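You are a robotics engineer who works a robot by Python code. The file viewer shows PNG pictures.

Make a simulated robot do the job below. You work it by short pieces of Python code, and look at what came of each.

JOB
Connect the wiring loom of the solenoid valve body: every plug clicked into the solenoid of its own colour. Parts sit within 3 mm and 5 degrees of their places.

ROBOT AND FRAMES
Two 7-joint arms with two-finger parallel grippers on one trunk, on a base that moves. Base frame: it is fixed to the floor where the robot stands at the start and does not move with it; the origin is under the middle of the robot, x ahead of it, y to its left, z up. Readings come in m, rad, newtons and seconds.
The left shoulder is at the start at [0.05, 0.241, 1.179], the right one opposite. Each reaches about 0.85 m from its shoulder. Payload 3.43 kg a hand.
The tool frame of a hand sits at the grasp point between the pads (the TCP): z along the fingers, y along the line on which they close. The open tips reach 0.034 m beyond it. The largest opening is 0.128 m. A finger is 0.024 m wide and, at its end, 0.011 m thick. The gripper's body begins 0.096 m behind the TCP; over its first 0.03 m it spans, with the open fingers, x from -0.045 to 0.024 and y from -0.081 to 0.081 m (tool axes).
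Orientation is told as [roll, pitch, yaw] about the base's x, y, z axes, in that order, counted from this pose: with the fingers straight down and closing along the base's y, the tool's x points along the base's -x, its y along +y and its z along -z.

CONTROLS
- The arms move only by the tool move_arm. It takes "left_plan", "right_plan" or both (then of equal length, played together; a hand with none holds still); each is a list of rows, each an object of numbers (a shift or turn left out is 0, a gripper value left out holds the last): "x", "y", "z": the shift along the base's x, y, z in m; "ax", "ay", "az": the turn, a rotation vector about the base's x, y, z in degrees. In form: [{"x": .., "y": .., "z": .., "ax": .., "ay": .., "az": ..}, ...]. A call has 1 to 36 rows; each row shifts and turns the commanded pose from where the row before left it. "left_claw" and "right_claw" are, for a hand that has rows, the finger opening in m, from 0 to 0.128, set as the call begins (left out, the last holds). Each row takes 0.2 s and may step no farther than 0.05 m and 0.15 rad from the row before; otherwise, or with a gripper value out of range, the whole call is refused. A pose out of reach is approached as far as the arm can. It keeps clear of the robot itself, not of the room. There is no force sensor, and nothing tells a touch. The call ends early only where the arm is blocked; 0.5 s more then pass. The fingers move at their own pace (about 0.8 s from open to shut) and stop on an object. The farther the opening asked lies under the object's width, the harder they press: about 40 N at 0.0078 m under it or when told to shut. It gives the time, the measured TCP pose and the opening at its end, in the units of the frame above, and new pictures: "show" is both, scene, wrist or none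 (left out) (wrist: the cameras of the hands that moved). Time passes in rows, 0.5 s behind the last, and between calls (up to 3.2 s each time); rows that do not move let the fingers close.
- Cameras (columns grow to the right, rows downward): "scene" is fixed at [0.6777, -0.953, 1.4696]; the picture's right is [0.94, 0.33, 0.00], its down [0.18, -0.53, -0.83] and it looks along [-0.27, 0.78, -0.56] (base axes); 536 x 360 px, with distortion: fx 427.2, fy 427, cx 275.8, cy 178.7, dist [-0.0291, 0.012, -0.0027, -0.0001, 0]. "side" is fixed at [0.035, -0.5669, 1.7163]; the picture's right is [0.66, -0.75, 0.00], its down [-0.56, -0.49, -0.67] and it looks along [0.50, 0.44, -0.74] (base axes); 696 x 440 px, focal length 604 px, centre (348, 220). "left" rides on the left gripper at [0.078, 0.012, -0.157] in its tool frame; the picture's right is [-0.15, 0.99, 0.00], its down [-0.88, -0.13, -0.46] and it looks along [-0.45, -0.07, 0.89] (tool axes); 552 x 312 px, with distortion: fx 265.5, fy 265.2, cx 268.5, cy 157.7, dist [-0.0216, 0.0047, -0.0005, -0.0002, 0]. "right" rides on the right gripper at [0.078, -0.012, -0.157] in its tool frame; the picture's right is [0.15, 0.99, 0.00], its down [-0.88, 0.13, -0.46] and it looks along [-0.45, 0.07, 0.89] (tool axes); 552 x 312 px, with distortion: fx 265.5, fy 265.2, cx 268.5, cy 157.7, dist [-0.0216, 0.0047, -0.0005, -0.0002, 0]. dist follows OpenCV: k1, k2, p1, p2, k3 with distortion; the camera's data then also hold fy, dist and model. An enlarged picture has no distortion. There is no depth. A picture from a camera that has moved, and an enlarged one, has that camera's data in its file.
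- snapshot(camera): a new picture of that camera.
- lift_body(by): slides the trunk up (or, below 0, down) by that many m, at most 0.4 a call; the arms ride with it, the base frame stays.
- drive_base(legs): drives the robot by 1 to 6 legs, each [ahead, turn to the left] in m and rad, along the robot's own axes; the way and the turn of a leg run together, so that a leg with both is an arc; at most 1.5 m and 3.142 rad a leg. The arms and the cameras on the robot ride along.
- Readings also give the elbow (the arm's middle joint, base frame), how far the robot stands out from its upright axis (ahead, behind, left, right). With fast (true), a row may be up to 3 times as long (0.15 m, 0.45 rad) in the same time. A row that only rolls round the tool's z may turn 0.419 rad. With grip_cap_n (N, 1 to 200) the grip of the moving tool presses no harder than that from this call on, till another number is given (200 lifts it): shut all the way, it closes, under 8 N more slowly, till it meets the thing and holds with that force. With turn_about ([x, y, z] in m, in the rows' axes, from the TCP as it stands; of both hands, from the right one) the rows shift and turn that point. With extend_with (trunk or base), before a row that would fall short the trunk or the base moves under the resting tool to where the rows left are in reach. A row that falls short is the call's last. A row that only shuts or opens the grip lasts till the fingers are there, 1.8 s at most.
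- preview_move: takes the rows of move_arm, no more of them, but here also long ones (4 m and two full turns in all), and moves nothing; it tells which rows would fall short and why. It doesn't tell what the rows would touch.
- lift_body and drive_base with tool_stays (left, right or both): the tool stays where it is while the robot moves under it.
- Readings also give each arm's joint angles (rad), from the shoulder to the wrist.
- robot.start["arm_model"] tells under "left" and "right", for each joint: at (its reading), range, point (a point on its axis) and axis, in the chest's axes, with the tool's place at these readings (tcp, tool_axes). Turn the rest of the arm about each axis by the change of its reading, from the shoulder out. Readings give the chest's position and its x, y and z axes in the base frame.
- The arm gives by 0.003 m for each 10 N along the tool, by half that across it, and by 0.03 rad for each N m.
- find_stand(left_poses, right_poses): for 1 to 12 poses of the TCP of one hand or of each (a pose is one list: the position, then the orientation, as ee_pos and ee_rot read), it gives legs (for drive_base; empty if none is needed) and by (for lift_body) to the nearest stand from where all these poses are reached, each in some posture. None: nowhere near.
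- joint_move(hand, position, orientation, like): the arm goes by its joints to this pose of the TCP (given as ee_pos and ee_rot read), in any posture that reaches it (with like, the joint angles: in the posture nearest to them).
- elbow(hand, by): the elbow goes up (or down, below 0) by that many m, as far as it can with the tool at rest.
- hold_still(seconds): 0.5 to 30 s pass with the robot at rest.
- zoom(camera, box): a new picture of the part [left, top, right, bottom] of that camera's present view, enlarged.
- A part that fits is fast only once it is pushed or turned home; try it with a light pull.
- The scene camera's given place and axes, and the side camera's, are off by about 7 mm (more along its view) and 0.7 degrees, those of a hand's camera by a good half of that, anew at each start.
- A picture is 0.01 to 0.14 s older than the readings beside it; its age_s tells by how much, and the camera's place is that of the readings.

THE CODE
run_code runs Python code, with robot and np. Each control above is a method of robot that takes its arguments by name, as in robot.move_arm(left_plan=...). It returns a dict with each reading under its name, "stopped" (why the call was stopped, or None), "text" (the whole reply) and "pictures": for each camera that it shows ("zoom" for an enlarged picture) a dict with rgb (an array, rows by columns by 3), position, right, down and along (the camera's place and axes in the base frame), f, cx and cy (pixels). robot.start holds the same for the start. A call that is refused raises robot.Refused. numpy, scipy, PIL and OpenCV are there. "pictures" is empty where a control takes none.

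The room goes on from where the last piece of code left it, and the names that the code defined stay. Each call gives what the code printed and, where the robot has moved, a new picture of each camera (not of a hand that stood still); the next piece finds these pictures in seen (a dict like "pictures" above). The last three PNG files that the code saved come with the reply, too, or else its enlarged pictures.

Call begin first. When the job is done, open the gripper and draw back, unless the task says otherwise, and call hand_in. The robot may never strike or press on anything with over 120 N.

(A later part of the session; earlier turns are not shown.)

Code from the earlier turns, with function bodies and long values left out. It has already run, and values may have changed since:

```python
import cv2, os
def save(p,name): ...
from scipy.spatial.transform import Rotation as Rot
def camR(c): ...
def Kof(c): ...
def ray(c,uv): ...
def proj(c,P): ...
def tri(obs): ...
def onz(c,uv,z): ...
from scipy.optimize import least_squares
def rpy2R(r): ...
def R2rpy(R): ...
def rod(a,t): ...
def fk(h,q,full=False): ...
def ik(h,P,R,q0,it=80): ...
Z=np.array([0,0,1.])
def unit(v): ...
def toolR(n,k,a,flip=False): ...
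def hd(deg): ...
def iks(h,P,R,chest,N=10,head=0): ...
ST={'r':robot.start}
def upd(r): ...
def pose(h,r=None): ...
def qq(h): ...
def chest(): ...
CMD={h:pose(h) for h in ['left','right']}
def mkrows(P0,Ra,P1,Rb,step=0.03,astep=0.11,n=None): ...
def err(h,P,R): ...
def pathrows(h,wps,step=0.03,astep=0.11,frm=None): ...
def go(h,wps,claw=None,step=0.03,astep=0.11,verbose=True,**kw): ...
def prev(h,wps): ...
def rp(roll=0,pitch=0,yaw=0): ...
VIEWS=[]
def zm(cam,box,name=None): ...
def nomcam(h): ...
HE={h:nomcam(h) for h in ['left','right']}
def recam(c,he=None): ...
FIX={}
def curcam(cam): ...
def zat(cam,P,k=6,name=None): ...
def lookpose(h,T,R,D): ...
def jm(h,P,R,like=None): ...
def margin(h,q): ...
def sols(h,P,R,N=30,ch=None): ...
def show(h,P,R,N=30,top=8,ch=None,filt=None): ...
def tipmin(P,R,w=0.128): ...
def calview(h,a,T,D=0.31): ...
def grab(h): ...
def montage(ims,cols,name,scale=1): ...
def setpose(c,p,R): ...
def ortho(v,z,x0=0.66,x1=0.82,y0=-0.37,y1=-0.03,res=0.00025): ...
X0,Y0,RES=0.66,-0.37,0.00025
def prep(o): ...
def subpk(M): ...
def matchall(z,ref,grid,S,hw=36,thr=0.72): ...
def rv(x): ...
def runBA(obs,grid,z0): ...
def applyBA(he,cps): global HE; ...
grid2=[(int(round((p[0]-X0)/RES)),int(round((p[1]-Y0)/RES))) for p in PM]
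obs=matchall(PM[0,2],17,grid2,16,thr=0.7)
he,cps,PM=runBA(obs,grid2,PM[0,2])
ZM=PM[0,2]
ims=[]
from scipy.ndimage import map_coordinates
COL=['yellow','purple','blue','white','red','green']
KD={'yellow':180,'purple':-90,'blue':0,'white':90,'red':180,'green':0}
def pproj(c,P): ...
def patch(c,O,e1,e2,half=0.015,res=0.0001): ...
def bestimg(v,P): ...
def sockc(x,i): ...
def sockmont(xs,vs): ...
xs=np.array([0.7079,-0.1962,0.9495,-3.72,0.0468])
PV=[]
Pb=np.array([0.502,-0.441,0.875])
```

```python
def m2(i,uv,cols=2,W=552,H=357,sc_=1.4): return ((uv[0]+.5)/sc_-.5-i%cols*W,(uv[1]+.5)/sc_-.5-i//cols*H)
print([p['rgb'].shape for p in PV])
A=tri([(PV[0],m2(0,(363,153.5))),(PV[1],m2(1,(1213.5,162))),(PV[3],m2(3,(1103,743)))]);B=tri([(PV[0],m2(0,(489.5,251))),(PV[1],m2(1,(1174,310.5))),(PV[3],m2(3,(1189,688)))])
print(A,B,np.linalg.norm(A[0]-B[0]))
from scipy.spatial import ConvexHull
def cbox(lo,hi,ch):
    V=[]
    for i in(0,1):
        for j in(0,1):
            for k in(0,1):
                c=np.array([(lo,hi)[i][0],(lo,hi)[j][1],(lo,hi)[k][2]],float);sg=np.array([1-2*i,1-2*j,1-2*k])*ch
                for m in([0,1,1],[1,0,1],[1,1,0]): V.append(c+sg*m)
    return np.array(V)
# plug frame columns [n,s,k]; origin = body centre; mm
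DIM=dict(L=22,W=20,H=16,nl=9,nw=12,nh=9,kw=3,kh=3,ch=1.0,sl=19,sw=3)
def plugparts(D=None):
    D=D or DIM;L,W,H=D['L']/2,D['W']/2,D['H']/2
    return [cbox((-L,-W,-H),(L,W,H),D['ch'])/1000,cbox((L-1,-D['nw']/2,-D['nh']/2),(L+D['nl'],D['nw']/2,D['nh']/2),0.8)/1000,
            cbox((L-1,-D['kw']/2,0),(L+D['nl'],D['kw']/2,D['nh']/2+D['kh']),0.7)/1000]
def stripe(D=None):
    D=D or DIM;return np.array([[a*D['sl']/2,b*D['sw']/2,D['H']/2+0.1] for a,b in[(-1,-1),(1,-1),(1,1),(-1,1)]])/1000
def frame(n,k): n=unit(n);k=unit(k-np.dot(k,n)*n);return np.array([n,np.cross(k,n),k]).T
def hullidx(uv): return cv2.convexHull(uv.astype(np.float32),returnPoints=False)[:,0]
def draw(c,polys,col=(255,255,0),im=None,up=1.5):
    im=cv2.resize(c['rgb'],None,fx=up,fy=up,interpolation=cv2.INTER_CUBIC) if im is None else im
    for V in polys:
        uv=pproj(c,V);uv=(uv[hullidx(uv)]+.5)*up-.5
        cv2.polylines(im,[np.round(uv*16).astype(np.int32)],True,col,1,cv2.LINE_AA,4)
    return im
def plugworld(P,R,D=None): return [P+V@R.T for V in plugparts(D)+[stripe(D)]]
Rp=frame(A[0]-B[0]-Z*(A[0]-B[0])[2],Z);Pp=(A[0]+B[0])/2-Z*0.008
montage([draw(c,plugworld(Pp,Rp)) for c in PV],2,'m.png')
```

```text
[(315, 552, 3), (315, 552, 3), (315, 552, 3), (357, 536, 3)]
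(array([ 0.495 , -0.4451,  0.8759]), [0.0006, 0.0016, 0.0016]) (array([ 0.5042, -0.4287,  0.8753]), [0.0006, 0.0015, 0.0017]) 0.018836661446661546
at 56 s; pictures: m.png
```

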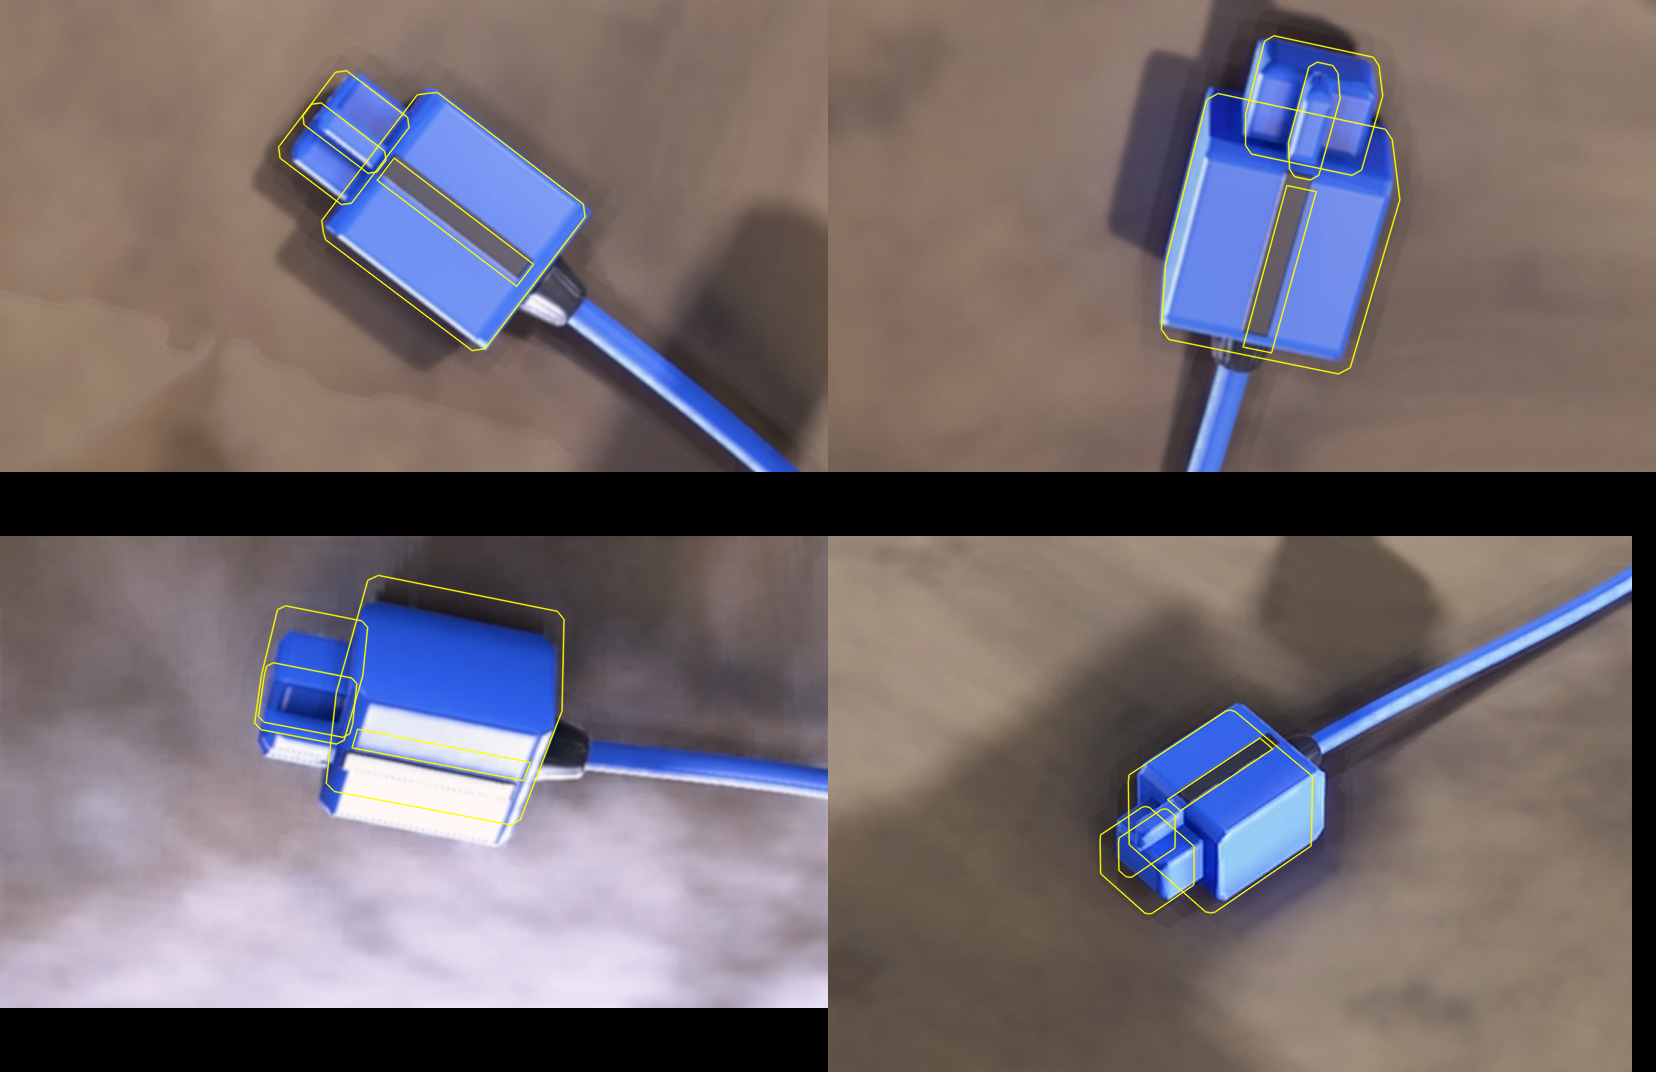

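```python
def fingers(tool,w,grow=0.0):
    p,R=tool;out=[]
    for s in(-1,1):
        V=np.array([[x,s*y,z] for x in(-.012-grow,.012+grow) for y in(w/2-grow,w/2+.011+grow) for z in(-.096,.034+grow)])
        out.append(p+V@R.T)
    return out
def occluded(c,P,boxes):
    # boxes: list of 8-corner boxes ; ray from camera to P
    o=np.array(c['position']);occ=np.zeros(len(P),bool)
    for V in boxes:
        E=np.array([V[4]-V[0],V[2]-V[0],V[1]-V[0]]).T;Ei=np.linalg.inv(E)
        a=Ei@(o-V[0]);d=(P-o)@Ei.T;d[np.abs(d)<1e-9]=1e-9
        t0=(0-a)/d;t1=(1-a)/d;tn=np.minimum(t0,t1).max(1);tf=np.maximum(t0,t1).min(1)
        occ|=(tn<tf)&(tn<1)&(tf>0)
    return occ
def samples(c,polys,nsil,occ=(),sp=7):
    # returns (part,i,j,t), normals. first nsil polys form one silhouette; the others are surface marks
    H=[];out=[]
    for V in polys:
        uv=pproj(c,V);ix=hullidx(uv);H.append((uv,ix))
    for pi,(uv,ix) in enumerate(H):
        if pi>=nsil:
            V=polys[pi];nn=np.cross(V[1]-V[0],V[2]-V[1])
            if unit(nn)@unit(c['position']-V[0])<0.2: continue
        cen=uv[ix].mean(0)
        for a,b in zip(ix,np.roll(ix,-1)):
            L=np.linalg.norm(uv[b]-uv[a])
            if L<1.6*sp: continue
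            n=np.array([uv[b,1]-uv[a,1],uv[a,0]-uv[b,0]])/L
            if n@(uv[a]-cen)<0:n=-n
            m=int(L/sp)
            for t in (np.arange(m)+.5)/m:
                p=uv[a]+t*(uv[b]-uv[a])
                if pi<nsil and any(cv2.pointPolygonTest(H[o][0][H[o][1]].astype(np.float32),tuple(map(float,p)),True)>-2 for o in range(nsil) if o!=pi): continue
                out.append((pi,a,b,t,n[0],n[1]))
    out=np.array(out).reshape(-1,6)
    if len(out):
        P=spts(polys,out);uv=pproj(c,P);Hh,W=c['rgb'].shape[:2]
        ok=(uv[:,0]>4)&(uv[:,0]<W-4)&(uv[:,1]>4)&(uv[:,1]<Hh-4)&~occluded(c,P,occ);out=out[ok]
    return out
def spts(polys,s):
    off=np.cumsum([0]+[len(V) for V in polys]);A=np.vstack(polys);o=off[s[:,0].astype(int)]
    return A[o+s[:,1].astype(int)]*(1-s[:,3:4])+A[o+s[:,2].astype(int)]*s[:,3:4]
def feat(c,col):
    key='F'+col
    if key not in c:
        im=cv2.GaussianBlur(c['rgb'].astype(np.float32),(0,0),1.0);r,g,b=im[...,0],im[...,1],im[...,2];sm=im.sum(-1)/3+25
        F={'blue':(b-r)/sm,'purple':(np.minimum(b,r*1.5)-g)/sm,'red':(r-np.maximum(g,b))/sm,'green':(g-np.maximum(r,b))/sm,'yellow':(np.minimum(r,g)-b)/sm,'white':im.min(-1)/160}[col]
        c[key]=F
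    return c[key]
def search(c,col,uv,n,sign,Rr):
    F=feat(c,col);t=np.arange(-Rr-1,Rr+1.01,0.5);tg=np.array([-n[:,1],n[:,0]]).T;pr=0
    for o in(-2,0,2):
        X=uv[:,None,:]+t[None,:,None]*n[:,None,:]+o*tg[:,None,:]
        pr=pr+map_coordinates(F,[X[...,1],X[...,0]],order=1,mode='nearest')/3
    g=(pr[:,:-4]-pr[:,4:])*sign[:,None];tt=t[2:-2]
    j=(g*np.exp(-0.5*(tt/Rr)**2)).argmax(1);return tt[j],g[np.arange(len(j)),j]
def fitmodel(cams,col,fn,x0,sig,nsil,Rs=(20,12,6,4),occs=None,shift=0,gmin=0.04,verbose=True):
    x0=np.array(x0,float);nx=len(x0);x=np.r_[x0,np.zeros(2*len(cams))];sig=np.array(sig,float)
    shift=np.broadcast_to(shift,(len(cams),))
    sg=np.r_[sig,np.repeat(np.maximum(shift,1e-6),2)]
    def cs(x,i):
        c=cams[i];d=dict(c);d['position']=c['position']+x[nx+2*i]*c['right']+x[nx+2*i+1]*c['down'];return d
    for Rr in Rs:
        polys=fn(x[:nx]);D=[]
        for i,c in enumerate(cams):
            feat(c,col);c=cs(x,i);s=samples(c,polys,nsil,occs[i] if occs else ())
            if len(s)==0: continue
            P=spts(polys,s);uv=pproj(c,P);d,g=search(c,col,uv,s[:,4:6],np.where(s[:,0]<nsil,1.,-1),Rr)
            ok=g>gmin;D.append((i,s[ok],(uv+d[:,None]*s[:,4:6])[ok],np.minimum(1,g[ok]/0.15)))
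        def f(y):
            x=np.r_[x0,np.zeros(2*len(cams))]+y*sg;polys=fn(x[:nx]);e=[]
            for i,s,tg,w in D:
                ee=((pproj(cs(x,i),spts(polys,s))-tg)*s[:,4:6]).sum(1);k=max(1.0,Rr/4)
                e.append(0.5*w*np.sign(ee)*k*np.sqrt(np.log1p((ee/k)**2)))
            return np.r_[np.concatenate(e),y]
        y=least_squares(f,(x-np.r_[x0,np.zeros(2*len(cams))])/sg+1e-6,max_nfev=25).x;x=np.r_[x0,np.zeros(2*len(cams))]+y*sg
    polys=fn(x[:nx])
    if verbose:
        print('fit',[(len(s),round(float(np.median(np.abs(((pproj(cs(x,i),spts(polys,s))-tg)*s[:,4:6]).sum(1)))),2)) for i,s,tg,w in D if len(s)],'shifts',(x[nx:]*1000).round(1))
    return x[:nx],[cs(x,i) for i in range(len(cams))]
ks=['L','W','H','nl','nw','nh','sl','sw']
def fnD(x):
    D=dict(DIM);D.update(zip(ks,x[4:]));return plugworld(x[:3],frame(hd(x[3]),Z),D)
x0=np.r_[Pp,np.degrees(np.arctan2(Rp[1,0],Rp[0,0])),[DIM[k] for k in ks]]
x,cc=fitmodel(PV,'blue',fnD,x0,[.003]*3+[5]+[1.5]*8,3,Rs=(24,24,12,6,4,4),shift=[.001,.001,.001,.003])
print(x)
montage([draw(c,fnD(x)) for c in cc],2,'m.png')
```

```text
fit [(105, 0.37), (113, 0.41), (75, 0.56), (59, 0.6)] shifts [-1.   0.5 -0.1  0.7 -0.3 -0.5 -1.1  2.2]
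[   0.4999   -0.4374    0.8683 -119.8331   22.6114   19.704    12.2982    7.9097   11.1723    7.8271   18.7136    2.623 ]
at 56 s; pictures: m.png
```

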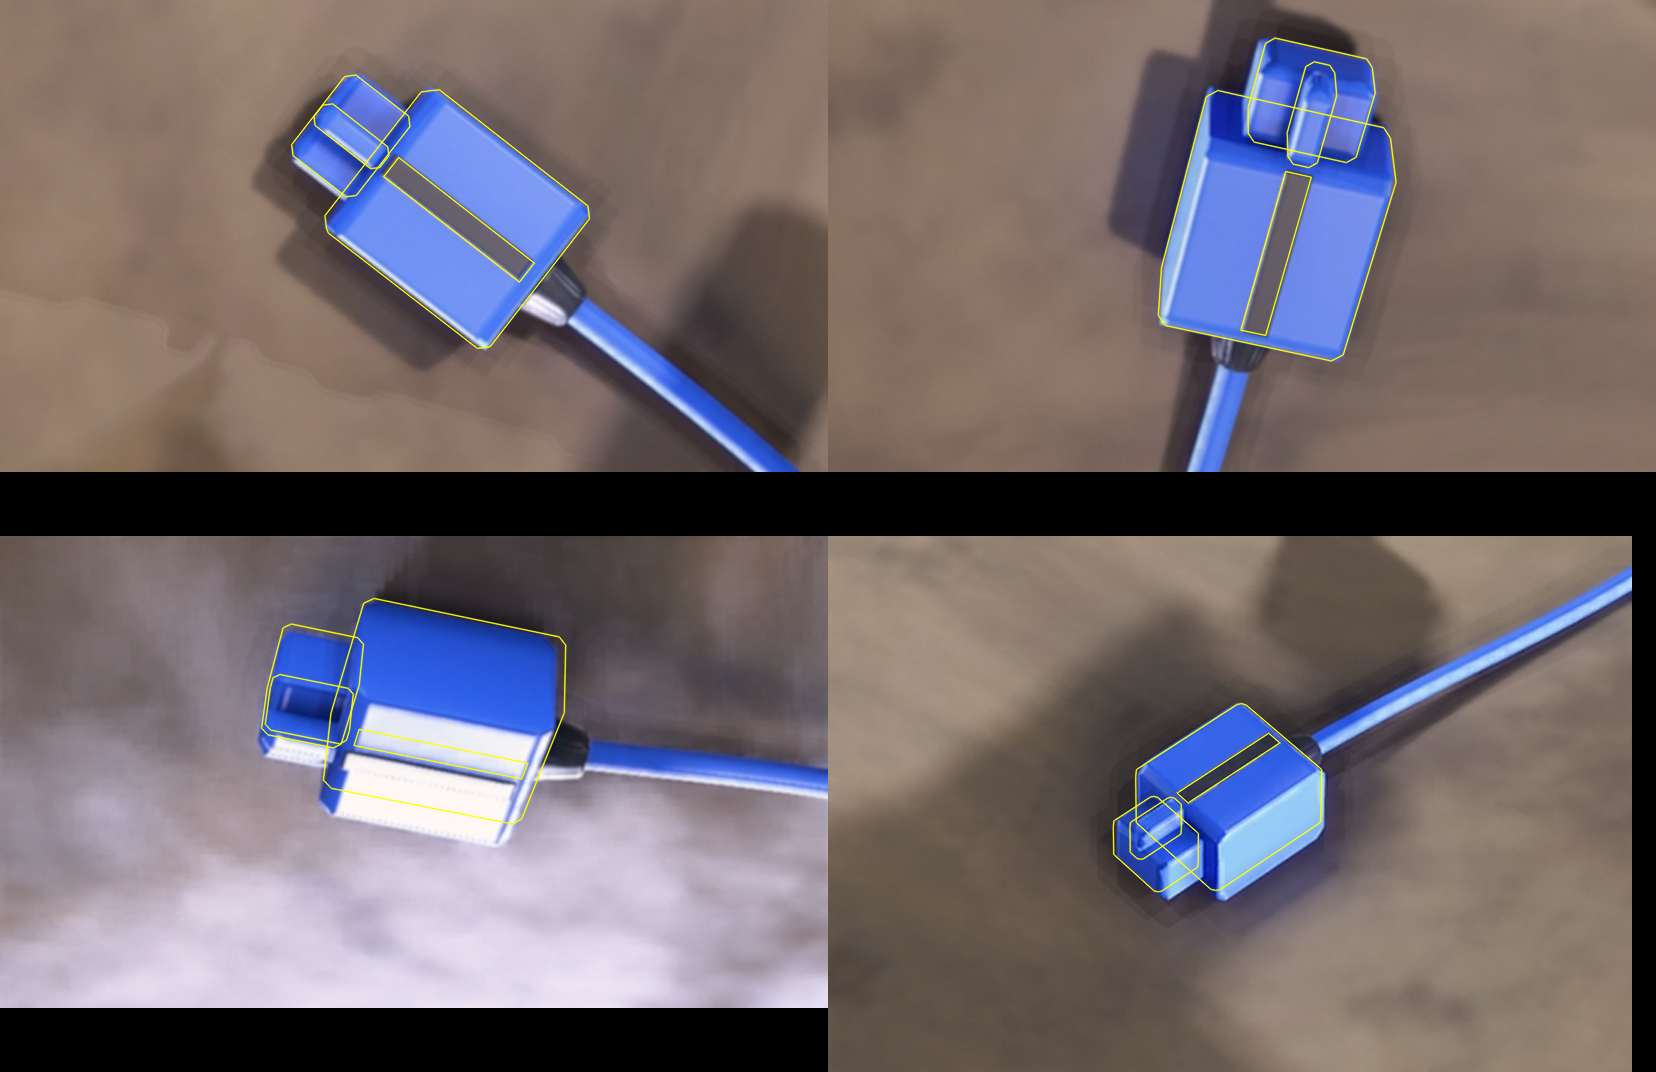

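```python
_search0=search
def search(c,col,uv,n,sign,Rr):
    if col!='rgb': return _search0(c,col,uv,n,sign,Rr)
    F=feat(c,col);t=np.arange(-Rr-1,Rr+1.01,0.5);tg=np.array([-n[:,1],n[:,0]]).T;G=0
    for ch in range(3):
        pr=0
        for o in(-2,0,2):
            X=uv[:,None,:]+t[None,:,None]*n[:,None,:]+o*tg[:,None,:]
            pr=pr+map_coordinates(F[...,ch],[X[...,1],X[...,0]],order=1,mode='nearest')/3
        G=G+(pr[:,:-4]-pr[:,4:])**2
    g=np.sqrt(G);tt=t[2:-2];j=(g*np.exp(-0.5*(tt/Rr*1.3)**2)).argmax(1);return tt[j],g[np.arange(len(j)),j]
_feat0=feat
def feat(c,col):
    if col=='rgb':
        if 'Frgb' not in c: c['Frgb']=cv2.GaussianBlur(c['rgb'].astype(np.float32),(0,0),1.0)/200
        return c['Frgb']
    return _feat0(c,col)
DIM['ch']=0.7
x0=np.r_[Pp,np.degrees(np.arctan2(Rp[1,0],Rp[0,0])),[22,20,16,8,12,9,19,2.8]]
x,cc=fitmodel([PV[0],PV[1],PV[3]],'blue',fnD,x0,[.003]*3+[5]+[1.5]*8,3,Rs=(20,12,6,4,4),shift=[.001,.001,.003])
print(x)
c2=dict(PV[2]);c2['position']=c2['position']-0.0028*c2['down']
x,cc=fitmodel(cc+[c2],'rgb',fnD,x,[.003]*3+[5]+[1.5]*8,3,Rs=(8,6,4,3),shift=[.001,.001,.003,.002])
print(x)
montage([draw(c,fnD(x)) for c in cc],2,'m.png')
```

```text
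fit [(108, 0.15), (116, 0.14), (74, 0.55)] shifts [-0.4  0.2  0.4  0.6 -1.3  2.4]
[   0.4997   -0.4367    0.8656 -119.5295   22.2038   19.8056   15.8243    7.5396   12.6178    9.0067   19.1968    2.6565]
fit [(105, 0.21), (118, 0.2), (77, 0.44), (101, 0.36)] shifts [-0.  -0.2  0.1  0.1 -0.3 -0.3  1.3 -0.9]
[   0.4995   -0.4366    0.8663 -119.5877   21.4443   19.408    15.7468    8.0081   12.3342    9.0379   20.3695    2.6565]
at 56 s; pictures: m.png
```

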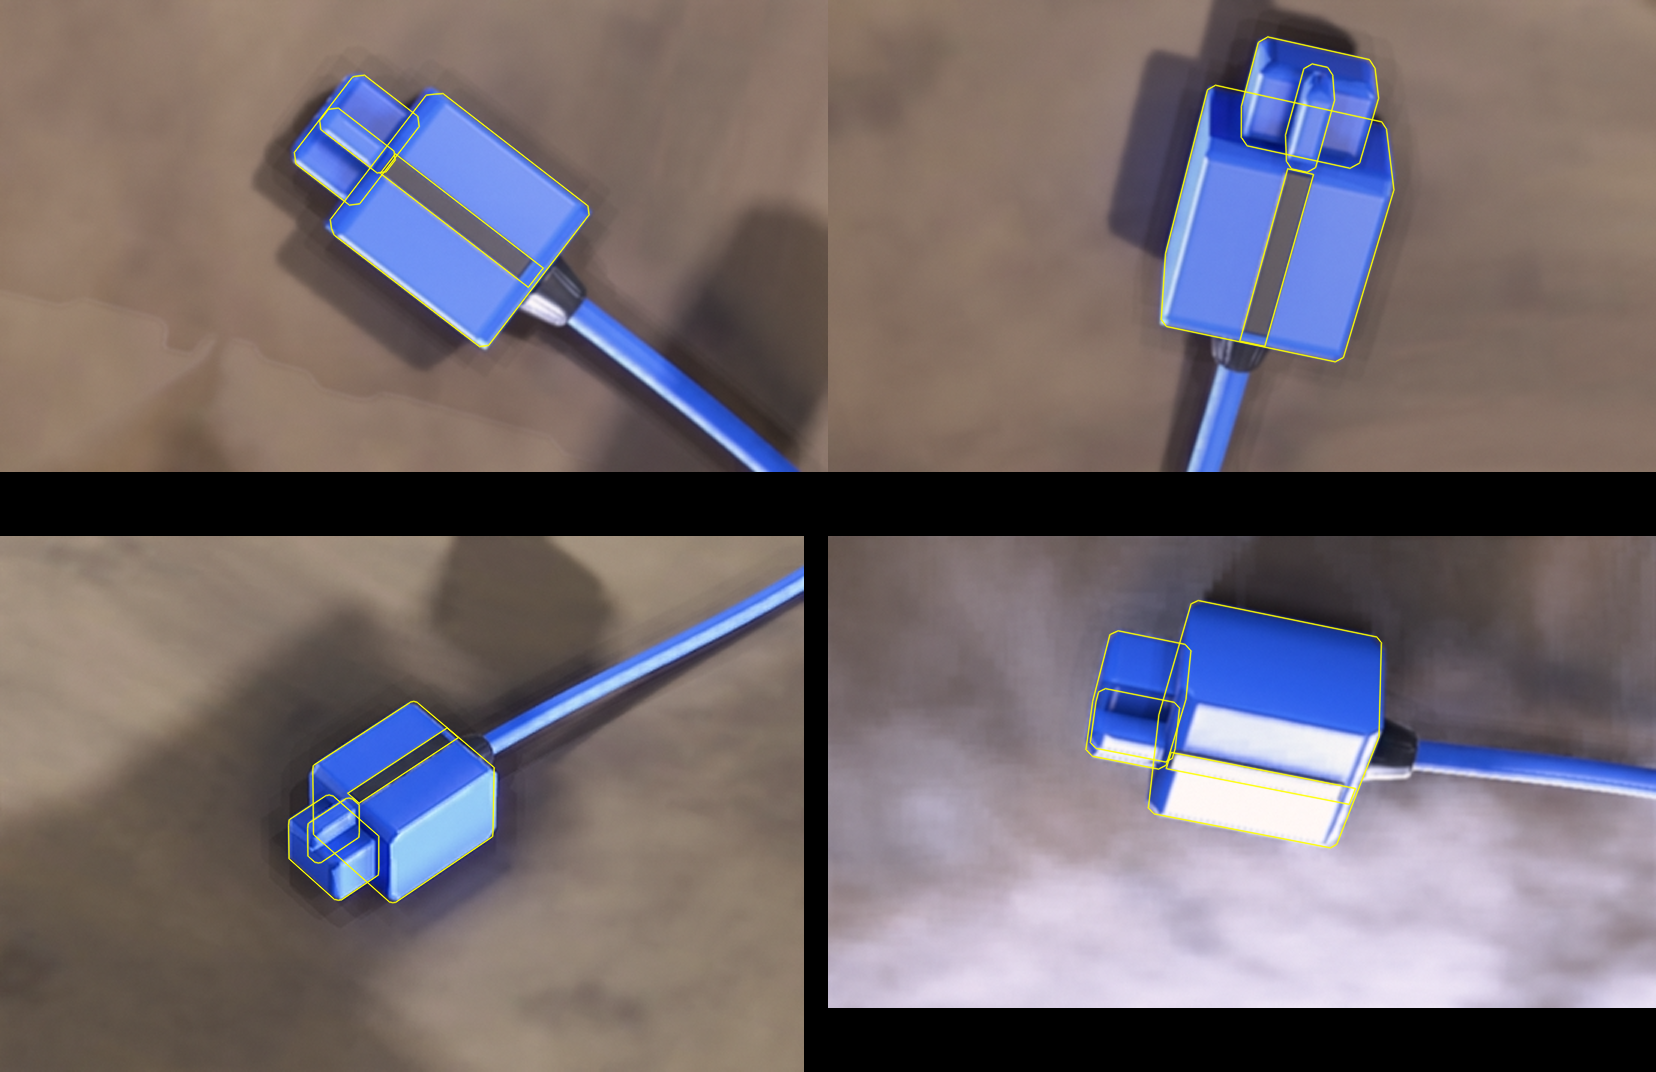

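```python
DIM.update(L=22,W=20,H=16,nl=7.8,nw=12.2,nh=9,sl=19,sw=2.66)
r=go('right',([0.5,-0.45,1.02],rp(0,0,0)))
ims=[]
for h in['left','right']:
    p,R=pose(h)
    for s in(-1,1):
        c=zat(h,p+R@np.array([0,s*0.066,0.022]),4.5);ims.append(draw(c,[]))
        for V in fingers(pose(h),0.128):
            uv=(pproj(c,V)+.5)*1.5-.5
            for a,b in[(0,1),(2,3),(4,5),(6,7),(1,3),(3,7),(7,5),(5,1)]:
                cv2.line(ims[-1],tuple(np.round(uv[a]).astype(int).tolist()),tuple(np.round(uv[b]).astype(int).tolist()),(255,255,0),1,cv2.LINE_AA)
montage(ims,2,'m.png')
p,R=pose('right')
cs_=[zat('scene',p+R@np.array([0,s*0.066,0.01]),6) for s in(-1,1)]
montage([draw(c,fingers(pose('right'),0.128)) for c in cs_],2,'m2.png')
```

```text
right at [ 0.5    -0.4476  1.0201] err mm [0.  2.4 0.1] deg [-0.06 -0.06  0.06] w 0.128 q [ 1.9   1.52 -1.65  1.93  1.67 -1.79  0.42]
at 58 s; pictures: scene, right, side, m.png, m2.png
```

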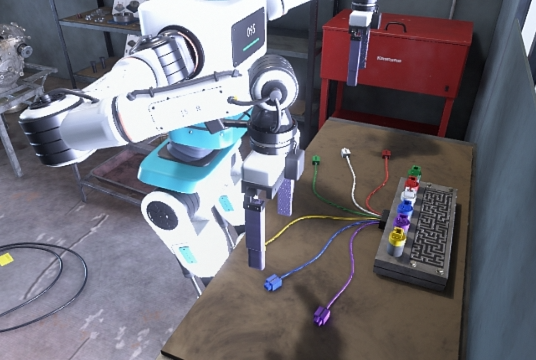

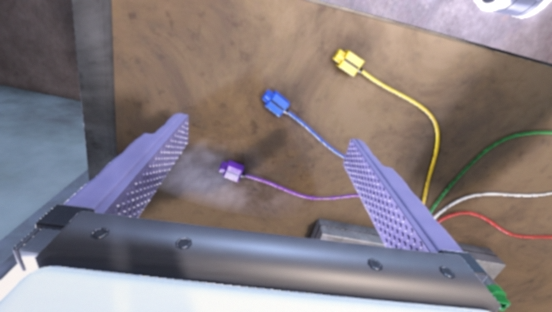

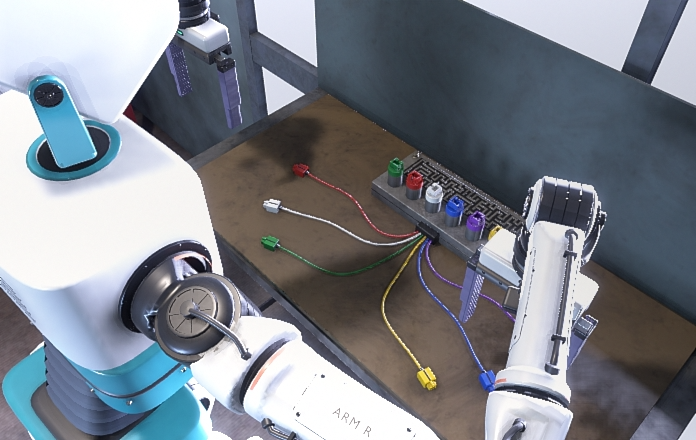

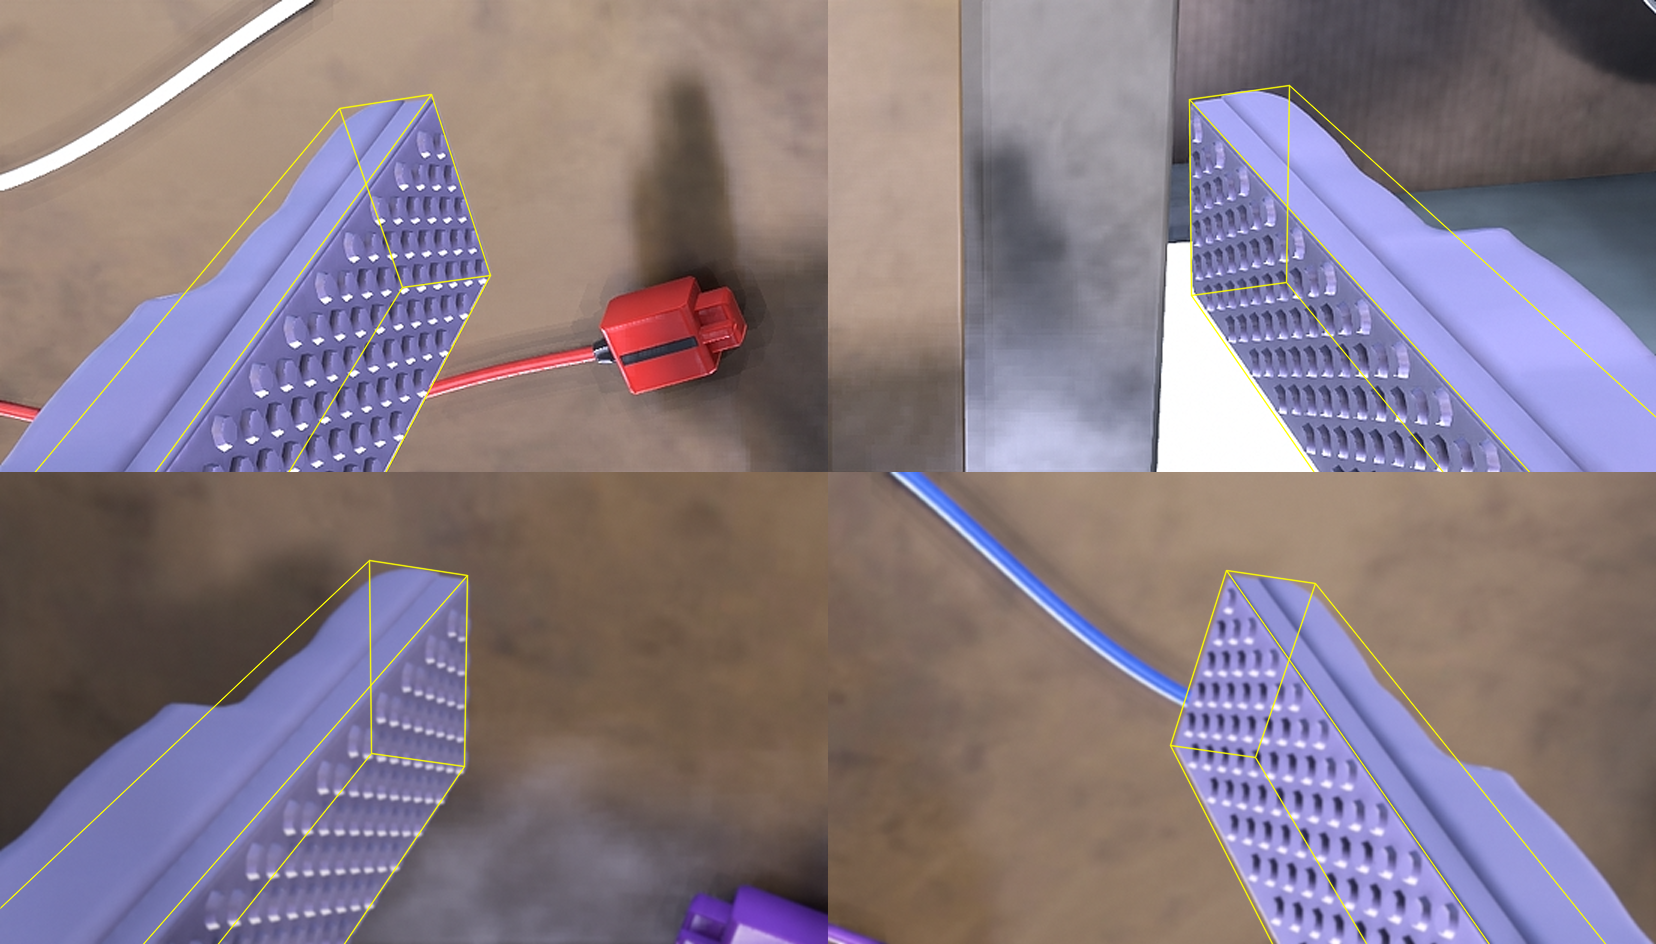

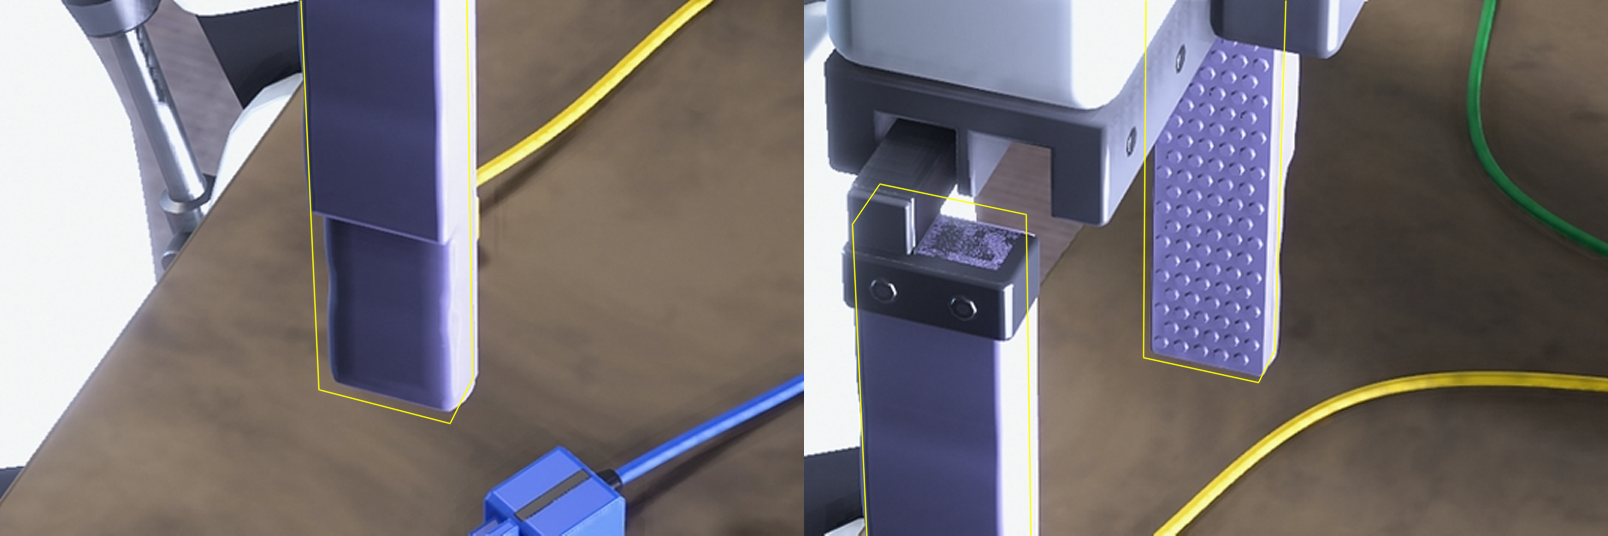

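```python
ZP=0.868
def graspT(a,nt,kt,flip=False):
    # tool pose in plug frame [n,s,k]
    R=toolR([1,0,0],[0,0,1],a,flip);return np.array([nt,0,kt])/1000-0.034*R[:,2],R
def toolfor(Pp,Rp,G): return Pp+Rp@G[0],Rp@G[1]
G45=graspT(45,1.5,2.4)
def centroid(c,col,thr=0.5):
    F=feat(c,col);m=cv2.morphologyEx((F>thr*np.percentile(F,99)).astype(np.uint8),cv2.MORPH_OPEN,cv2.getStructuringElement(cv2.MORPH_ELLIPSE,(31,31)))
    n,l,st,ce=cv2.connectedComponentsWithStats(m);i=1+st[1:,4].argmax();return ce[i]
def locate(col,P0,h0,cams,init=True,name='m.png',mode=None):
    cs=[zat(k,P0,6) for k in cams];P0=np.array(P0,float)
    if init:
        P0=onz(cs[0],centroid(cs[0],col),ZP)-0.002*hd(h0)
    occ=[fingers(pose('left'),ST['r']['left_width'],.001)+fingers(pose('right'),ST['r']['right_width'],.001) for c in cs]
    fn=lambda x:plugworld(x[:3],frame(hd(x[3]),Z))
    x,cc=fitmodel(cs,col,fn,[P0[0],P0[1],ZP,h0],[.004,.004,.0007,10],3,Rs=(24,20,12,6,4),occs=occ,shift=[0 if i==0 else .002 for i in range(len(cs))])
    print(col,x);montage([draw(c,fn(x),(255,255,0) if col!='yellow' else (255,0,0),up=1.3) for c in cc],2,name)
    return x[:3],frame(hd(x[3]),Z)
Pp,Rp=np.array([0.601,-0.48,ZP]),frame(hd(-108),Z)
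P,R=toolfor(Pp,Rp,G45)
wps=[([0.57,-0.45,1.02],rp(0,0,70)),(P+[0,0,0.06],R)]
t=prev('right',wps+[(P,R)])
if 'every row' in t['text']:
    go('right',wps,claw=0.045)
    Pp,Rp=locate('purple',Pp,-108,['right','scene'])
```

```text
every row is in reach
right at [ 0.6074 -0.458   0.9541] err mm [-0.6  0.6 -0.3] deg [-0.23  0.33 -0.17] w 0.0445 q [ 1.78  0.79 -2.06  1.48  1.3  -1.89 -0.63]
fit [(98, 0.53), (56, 0.7)] shifts [ 0.   0.  -2.4  1.6]
purple [   0.6001   -0.4811    0.868  -104.7974]
at 62 s; pictures: scene, right, side, m.png
```

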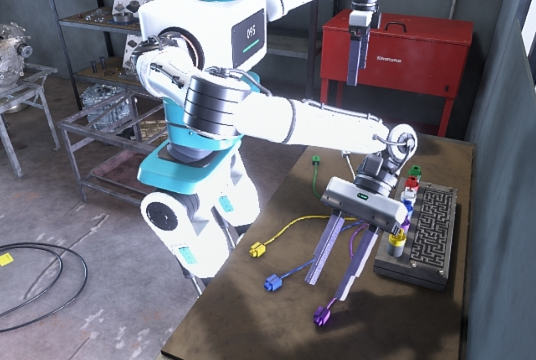

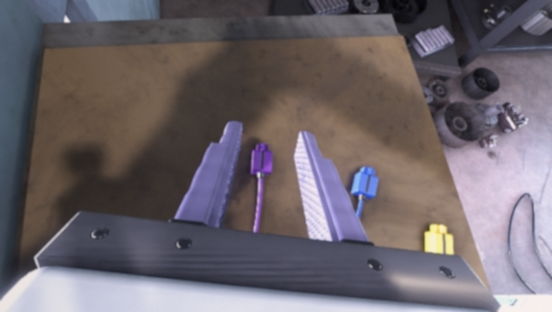

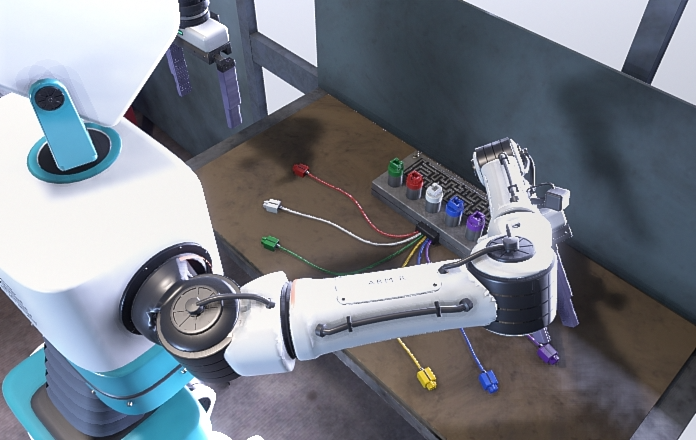

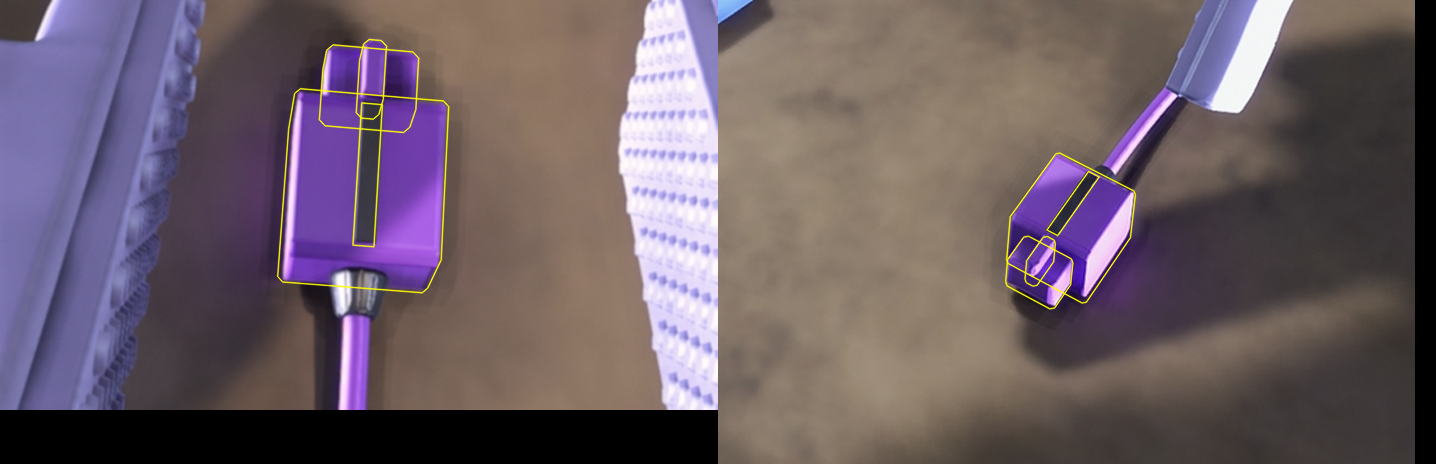

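```python
P,R=toolfor(Pp,Rp,G45)
t=prev('right',(P,R))
go('right',(P+[0,0,0.006],R),step=0.015)
def fit6(col,Pp,Rp,cams,sp=.003,sr=.06,name='m.png',Rs=(16,10,6,4),shift=None,mode=None,k=6,cs=None,extra=()):
    cs=cs or [zat(c,Pp+0.003*Rp[:,0],k) for c in cams]
    occ=[fingers(pose('left'),ST['r']['left_width'],.0012)+fingers(pose('right'),ST['r']['right_width'],.0012)+list(extra) for c in cs]
    fn=lambda x:plugworld(Pp+x[:3],rv(x[3:])@Rp)
    x,cc=fitmodel(cs,mode or col,fn,np.zeros(6),np.r_[np.broadcast_to(sp,3),np.broadcast_to(sr,3)],3,Rs=Rs,occs=occ,shift=shift if shift is not None else [0 if i==0 else .0015 for i in range(len(cs))])
    print(col,'dp',(x[:3]*1000).round(2),'dr',np.degrees(x[3:]).round(2))
    if name: montage([draw(c,fn(x),(255,255,0) if col!='yellow' else (255,0,0),up=1.3) for c in cc],2,name)
    return Pp+x[:3],rv(x[3:])@Rp
def rel(h,Pp,Rp):
    p,R=pose(h);G=(Rp.T@(p-Pp),Rp.T@R);tip=G[0]+0.034*G[1][:,2]
    print(h,'tip in plug frame (n,s,k) mm',(tip*1000).round(2),'a',np.degrees(np.arctan2(-G[1][2,2],G[1][0,2])).round(2),'y axis',G[1][:,1].round(3));return G
Pp,Rp=fit6('purple',Pp,Rp,['right','scene'],sr=[.002,.002,.05]);print(Pp);G=rel('right',Pp,Rp)
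```

```text
every row is in reach
right at [ 0.6059 -0.4608  0.9014] err mm [ 0.  -1.5  1. ] deg [-0.36  0.14 -0.01] w 0.0445 q [ 1.67  0.79 -2.08  1.49  1.22 -1.79 -0.61]
fit [(121, 0.27), (57, 0.55)] shifts [-0.   0.  -2.   1.8]
purple dp [ 0.48 -0.6   0.68] dr [-0.    0.01  0.13]
[ 0.6006 -0.4817  0.8686]
right tip in plug frame (n,s,k) mm [ 2.63 -0.27  8.88] a 44.63 y axis [-0.002 -1.     0.001]
at 64 s; pictures: scene, right, side, m.png
```

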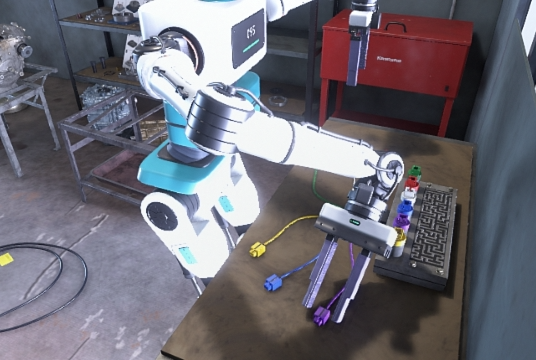

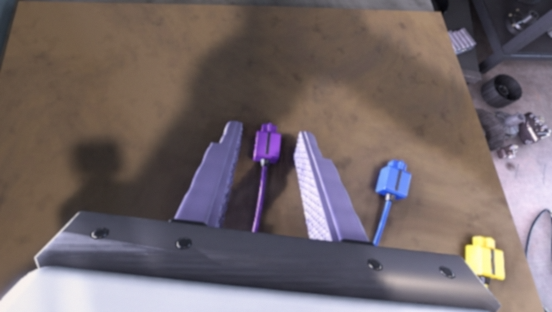

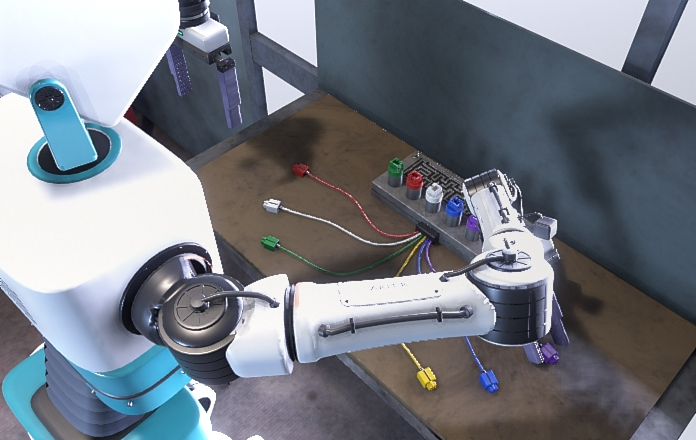

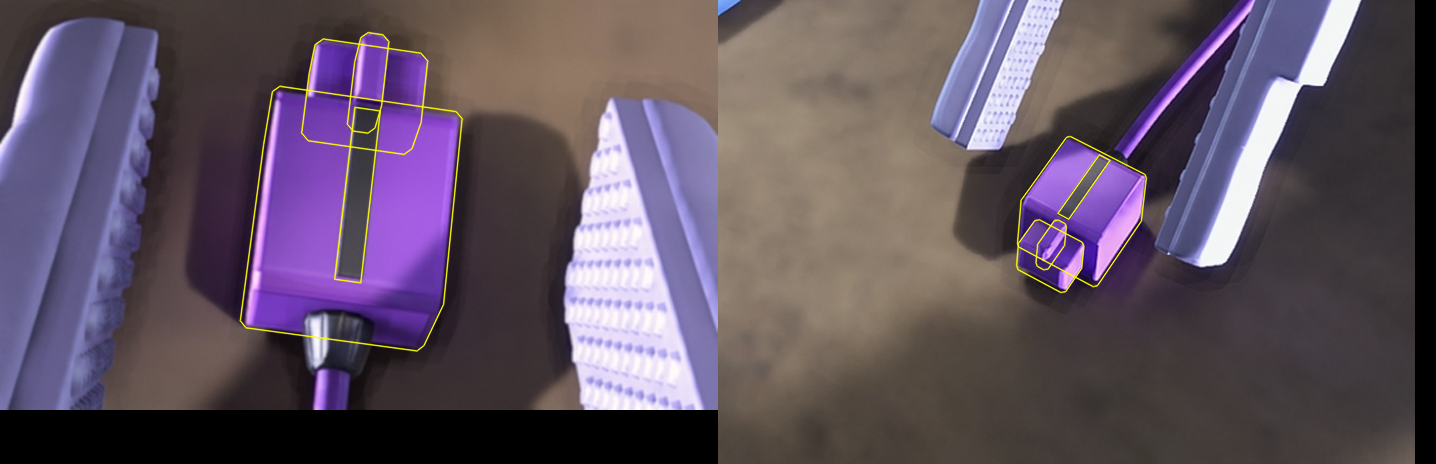

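```python
def nudge(h,d=(0,0,0),dr=(0,0,0),about=None,**kw):
    p,R=CMD[h];Q=rv(np.radians(dr))
    if about is not None:
        off=pose(h)[0]-about; p=p+(Q@off-off)
    return go(h,(p+np.array(d,float),Q@R),**kw)
def claw(h,w,n=1,**kw):
    r=upd(robot.move_arm(**{h+'_plan':[{}]*n,h+'_claw':w},**kw));print(h,'width',r[h+'_width']);return r
nudge('right',Rp@np.array([-0.001,0.0003,-0.0063]),claw=0.028,step=0.005)
claw('right',0.0,4)
Pp,Rp=fit6('purple',Pp,Rp,['right','scene']);G=rel('right',Pp,Rp)
nudge('right',[0.003,0.02,0.04],step=0.012)
def held(h,G):
    p,R=pose(h);Rp=R@G[1].T;return p-Rp@G[0],Rp
Pp,Rp=fit6('purple',*held('right',G),['right','scene'],name='m2.png');G=rel('right',Pp,Rp)
```

```text
right at [ 0.6073 -0.459   0.8954] err mm [ 0.9 -0.6  1.3] deg [-0.02  0.3   0.09] w 0.0275 q [ 1.66  0.78 -2.08  1.48  1.23 -1.78 -0.61]
right width 0.0179
fit [(71, 0.35), (38, 0.93)] shifts [-0.   0.  -1.   1.8]
purple dp [0.11 0.1  0.38] dr [0.98 0.98 0.43]
right tip in plug frame (n,s,k) mm [0.41 0.41 2.49] a 44.21 y axis [-0.008 -1.    -0.016]
right at [ 0.6112 -0.4382  0.9343] err mm [1.8 0.2 0.2] deg [-0.02  0.3   0.09] w 0.0179 q [ 1.74  0.76 -2.06  1.52  1.28 -1.87 -0.6 ]
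fit [(71, 0.52), (40, 0.65)] shifts [ 0.   0.  -0.7  2.1]
purple dp [0.18 0.12 0.28] dr [ 0.88 -1.35  0.06]
right tip in plug frame (n,s,k) mm [0.53 0.31 2.22] a 43.03 y axis [-0.01  -1.     0.003]
at 67 s; pictures: scene, right, side, m.png, m2.png
```

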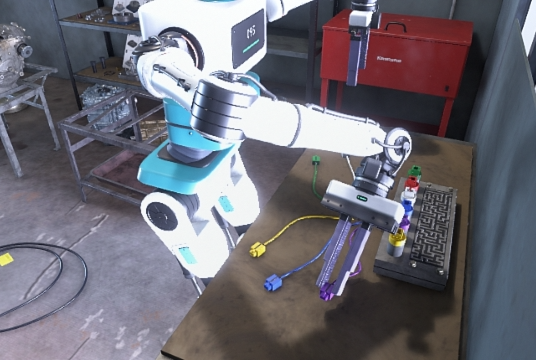

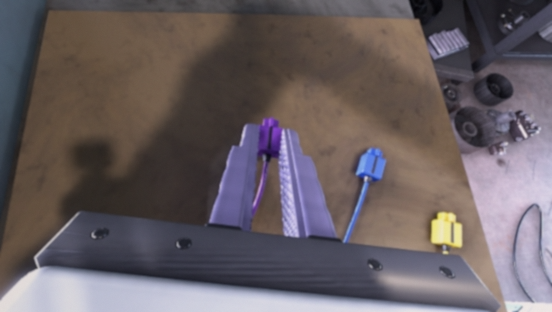

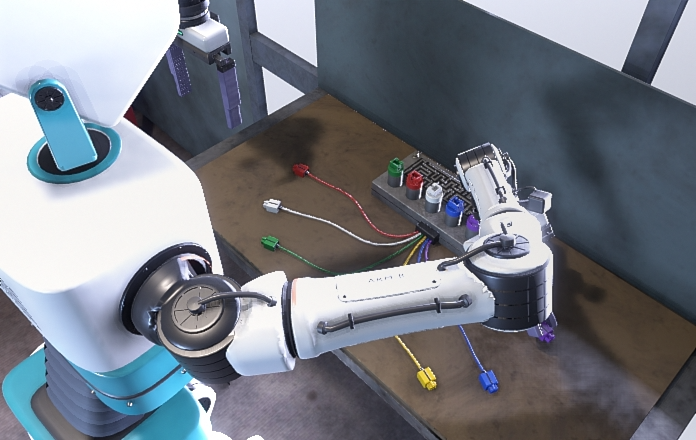

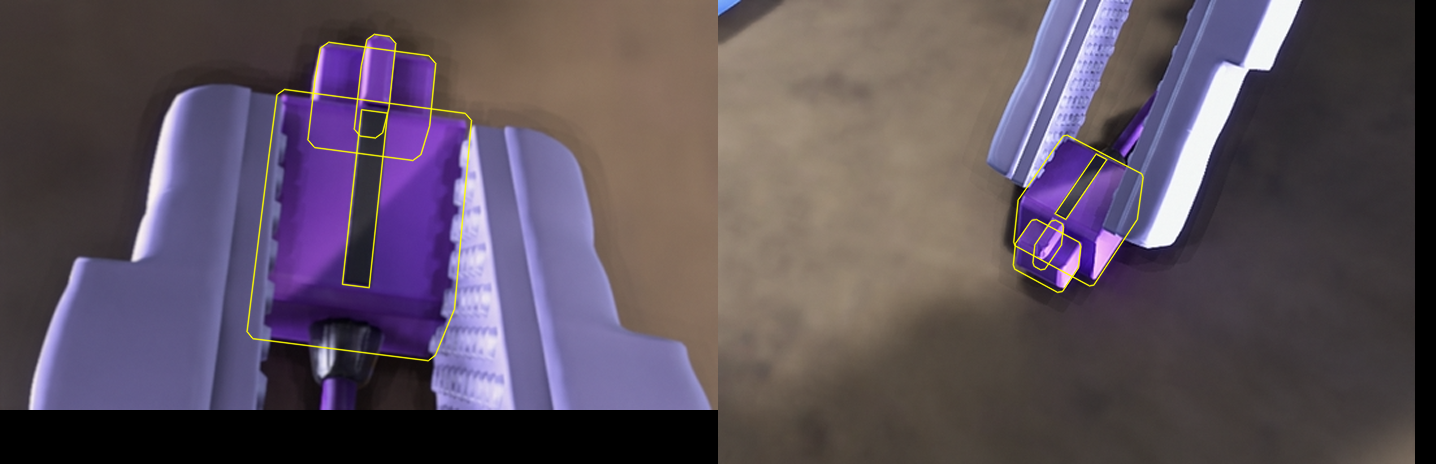

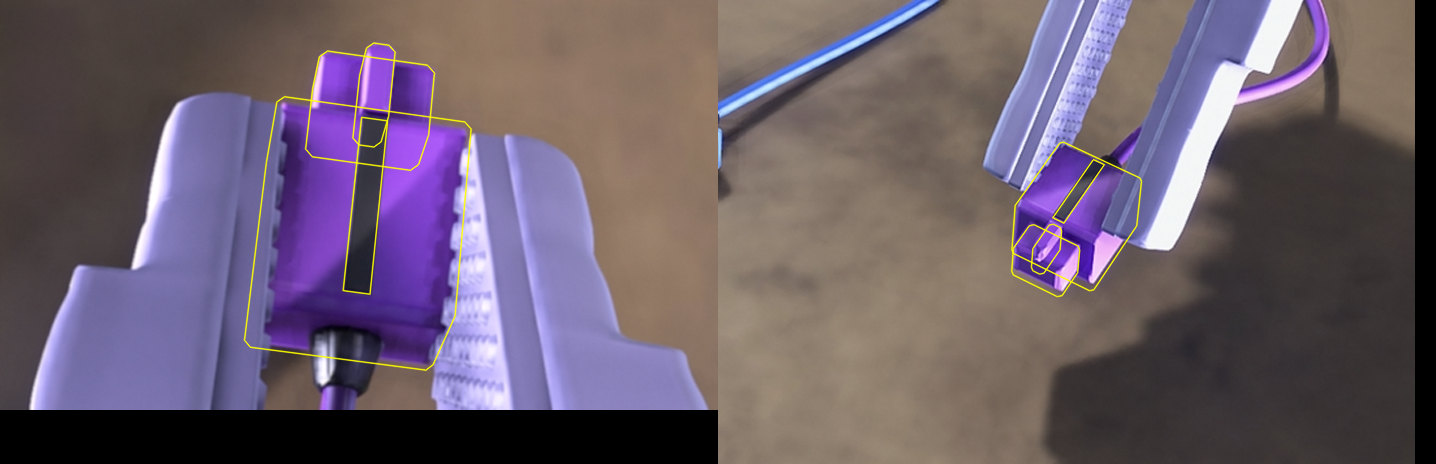

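```python
def sock(col):
    i=COL.index(col);return sockc(xs,i),frame(-Z,hd(xs[3]+KD[col]))
def seat(col,gap):
    # plug pose with the nose tip 'gap' above the socket top
    O_,R=sock(col);return O_+Z*(0.011+DIM['nl']/1000+gap),R
def plugpath(h,G,wps,n=4):
    p,R=CMD[h];R0_=R@G[1].T;P0=p-R0_@G[0];out=[]
    for P1,R1 in wps:
        P1=np.array(P1,float);w=Rot.from_matrix(R1@R0_.T).as_rotvec();m=max(1,int(np.ceil(np.linalg.norm(w)/0.3)))
        for t in np.arange(1,m+1)/m: out.append(toolfor(P0+t*(P1-P0),rv(w*t)@R0_,G))
        P0,R0_=P1,R1
    return out
def pitched(head,pit): 
    n=hd(head)*np.cos(np.radians(pit))-Z*np.sin(np.radians(pit));k=hd(head)*np.sin(np.radians(pit))+Z*np.cos(np.radians(pit));return frame(n,k)
G=graspT(44.3,0.5,2.4)
wps=plugpath('right',G,[([0.62,-0.41,0.97],pitched(-102,35)),([0.66,-0.34,1.01],pitched(-96,80)),seat('purple',0.025)])
t=prev('right',wps)
if 'every row' in t['text']: go('right',wps,step=0.02,astep=0.08)
```

```text
every row is in reach
right at [ 0.7018 -0.2916  1.0175] err mm [0.2 0.7 0.4] deg [ 0.03 -0.21 -0.14] w 0.0179 q [ 1.57  0.94 -1.55  1.08  2.32 -1.44 -1.41]
at 73 s; pictures: scene, right, side
```

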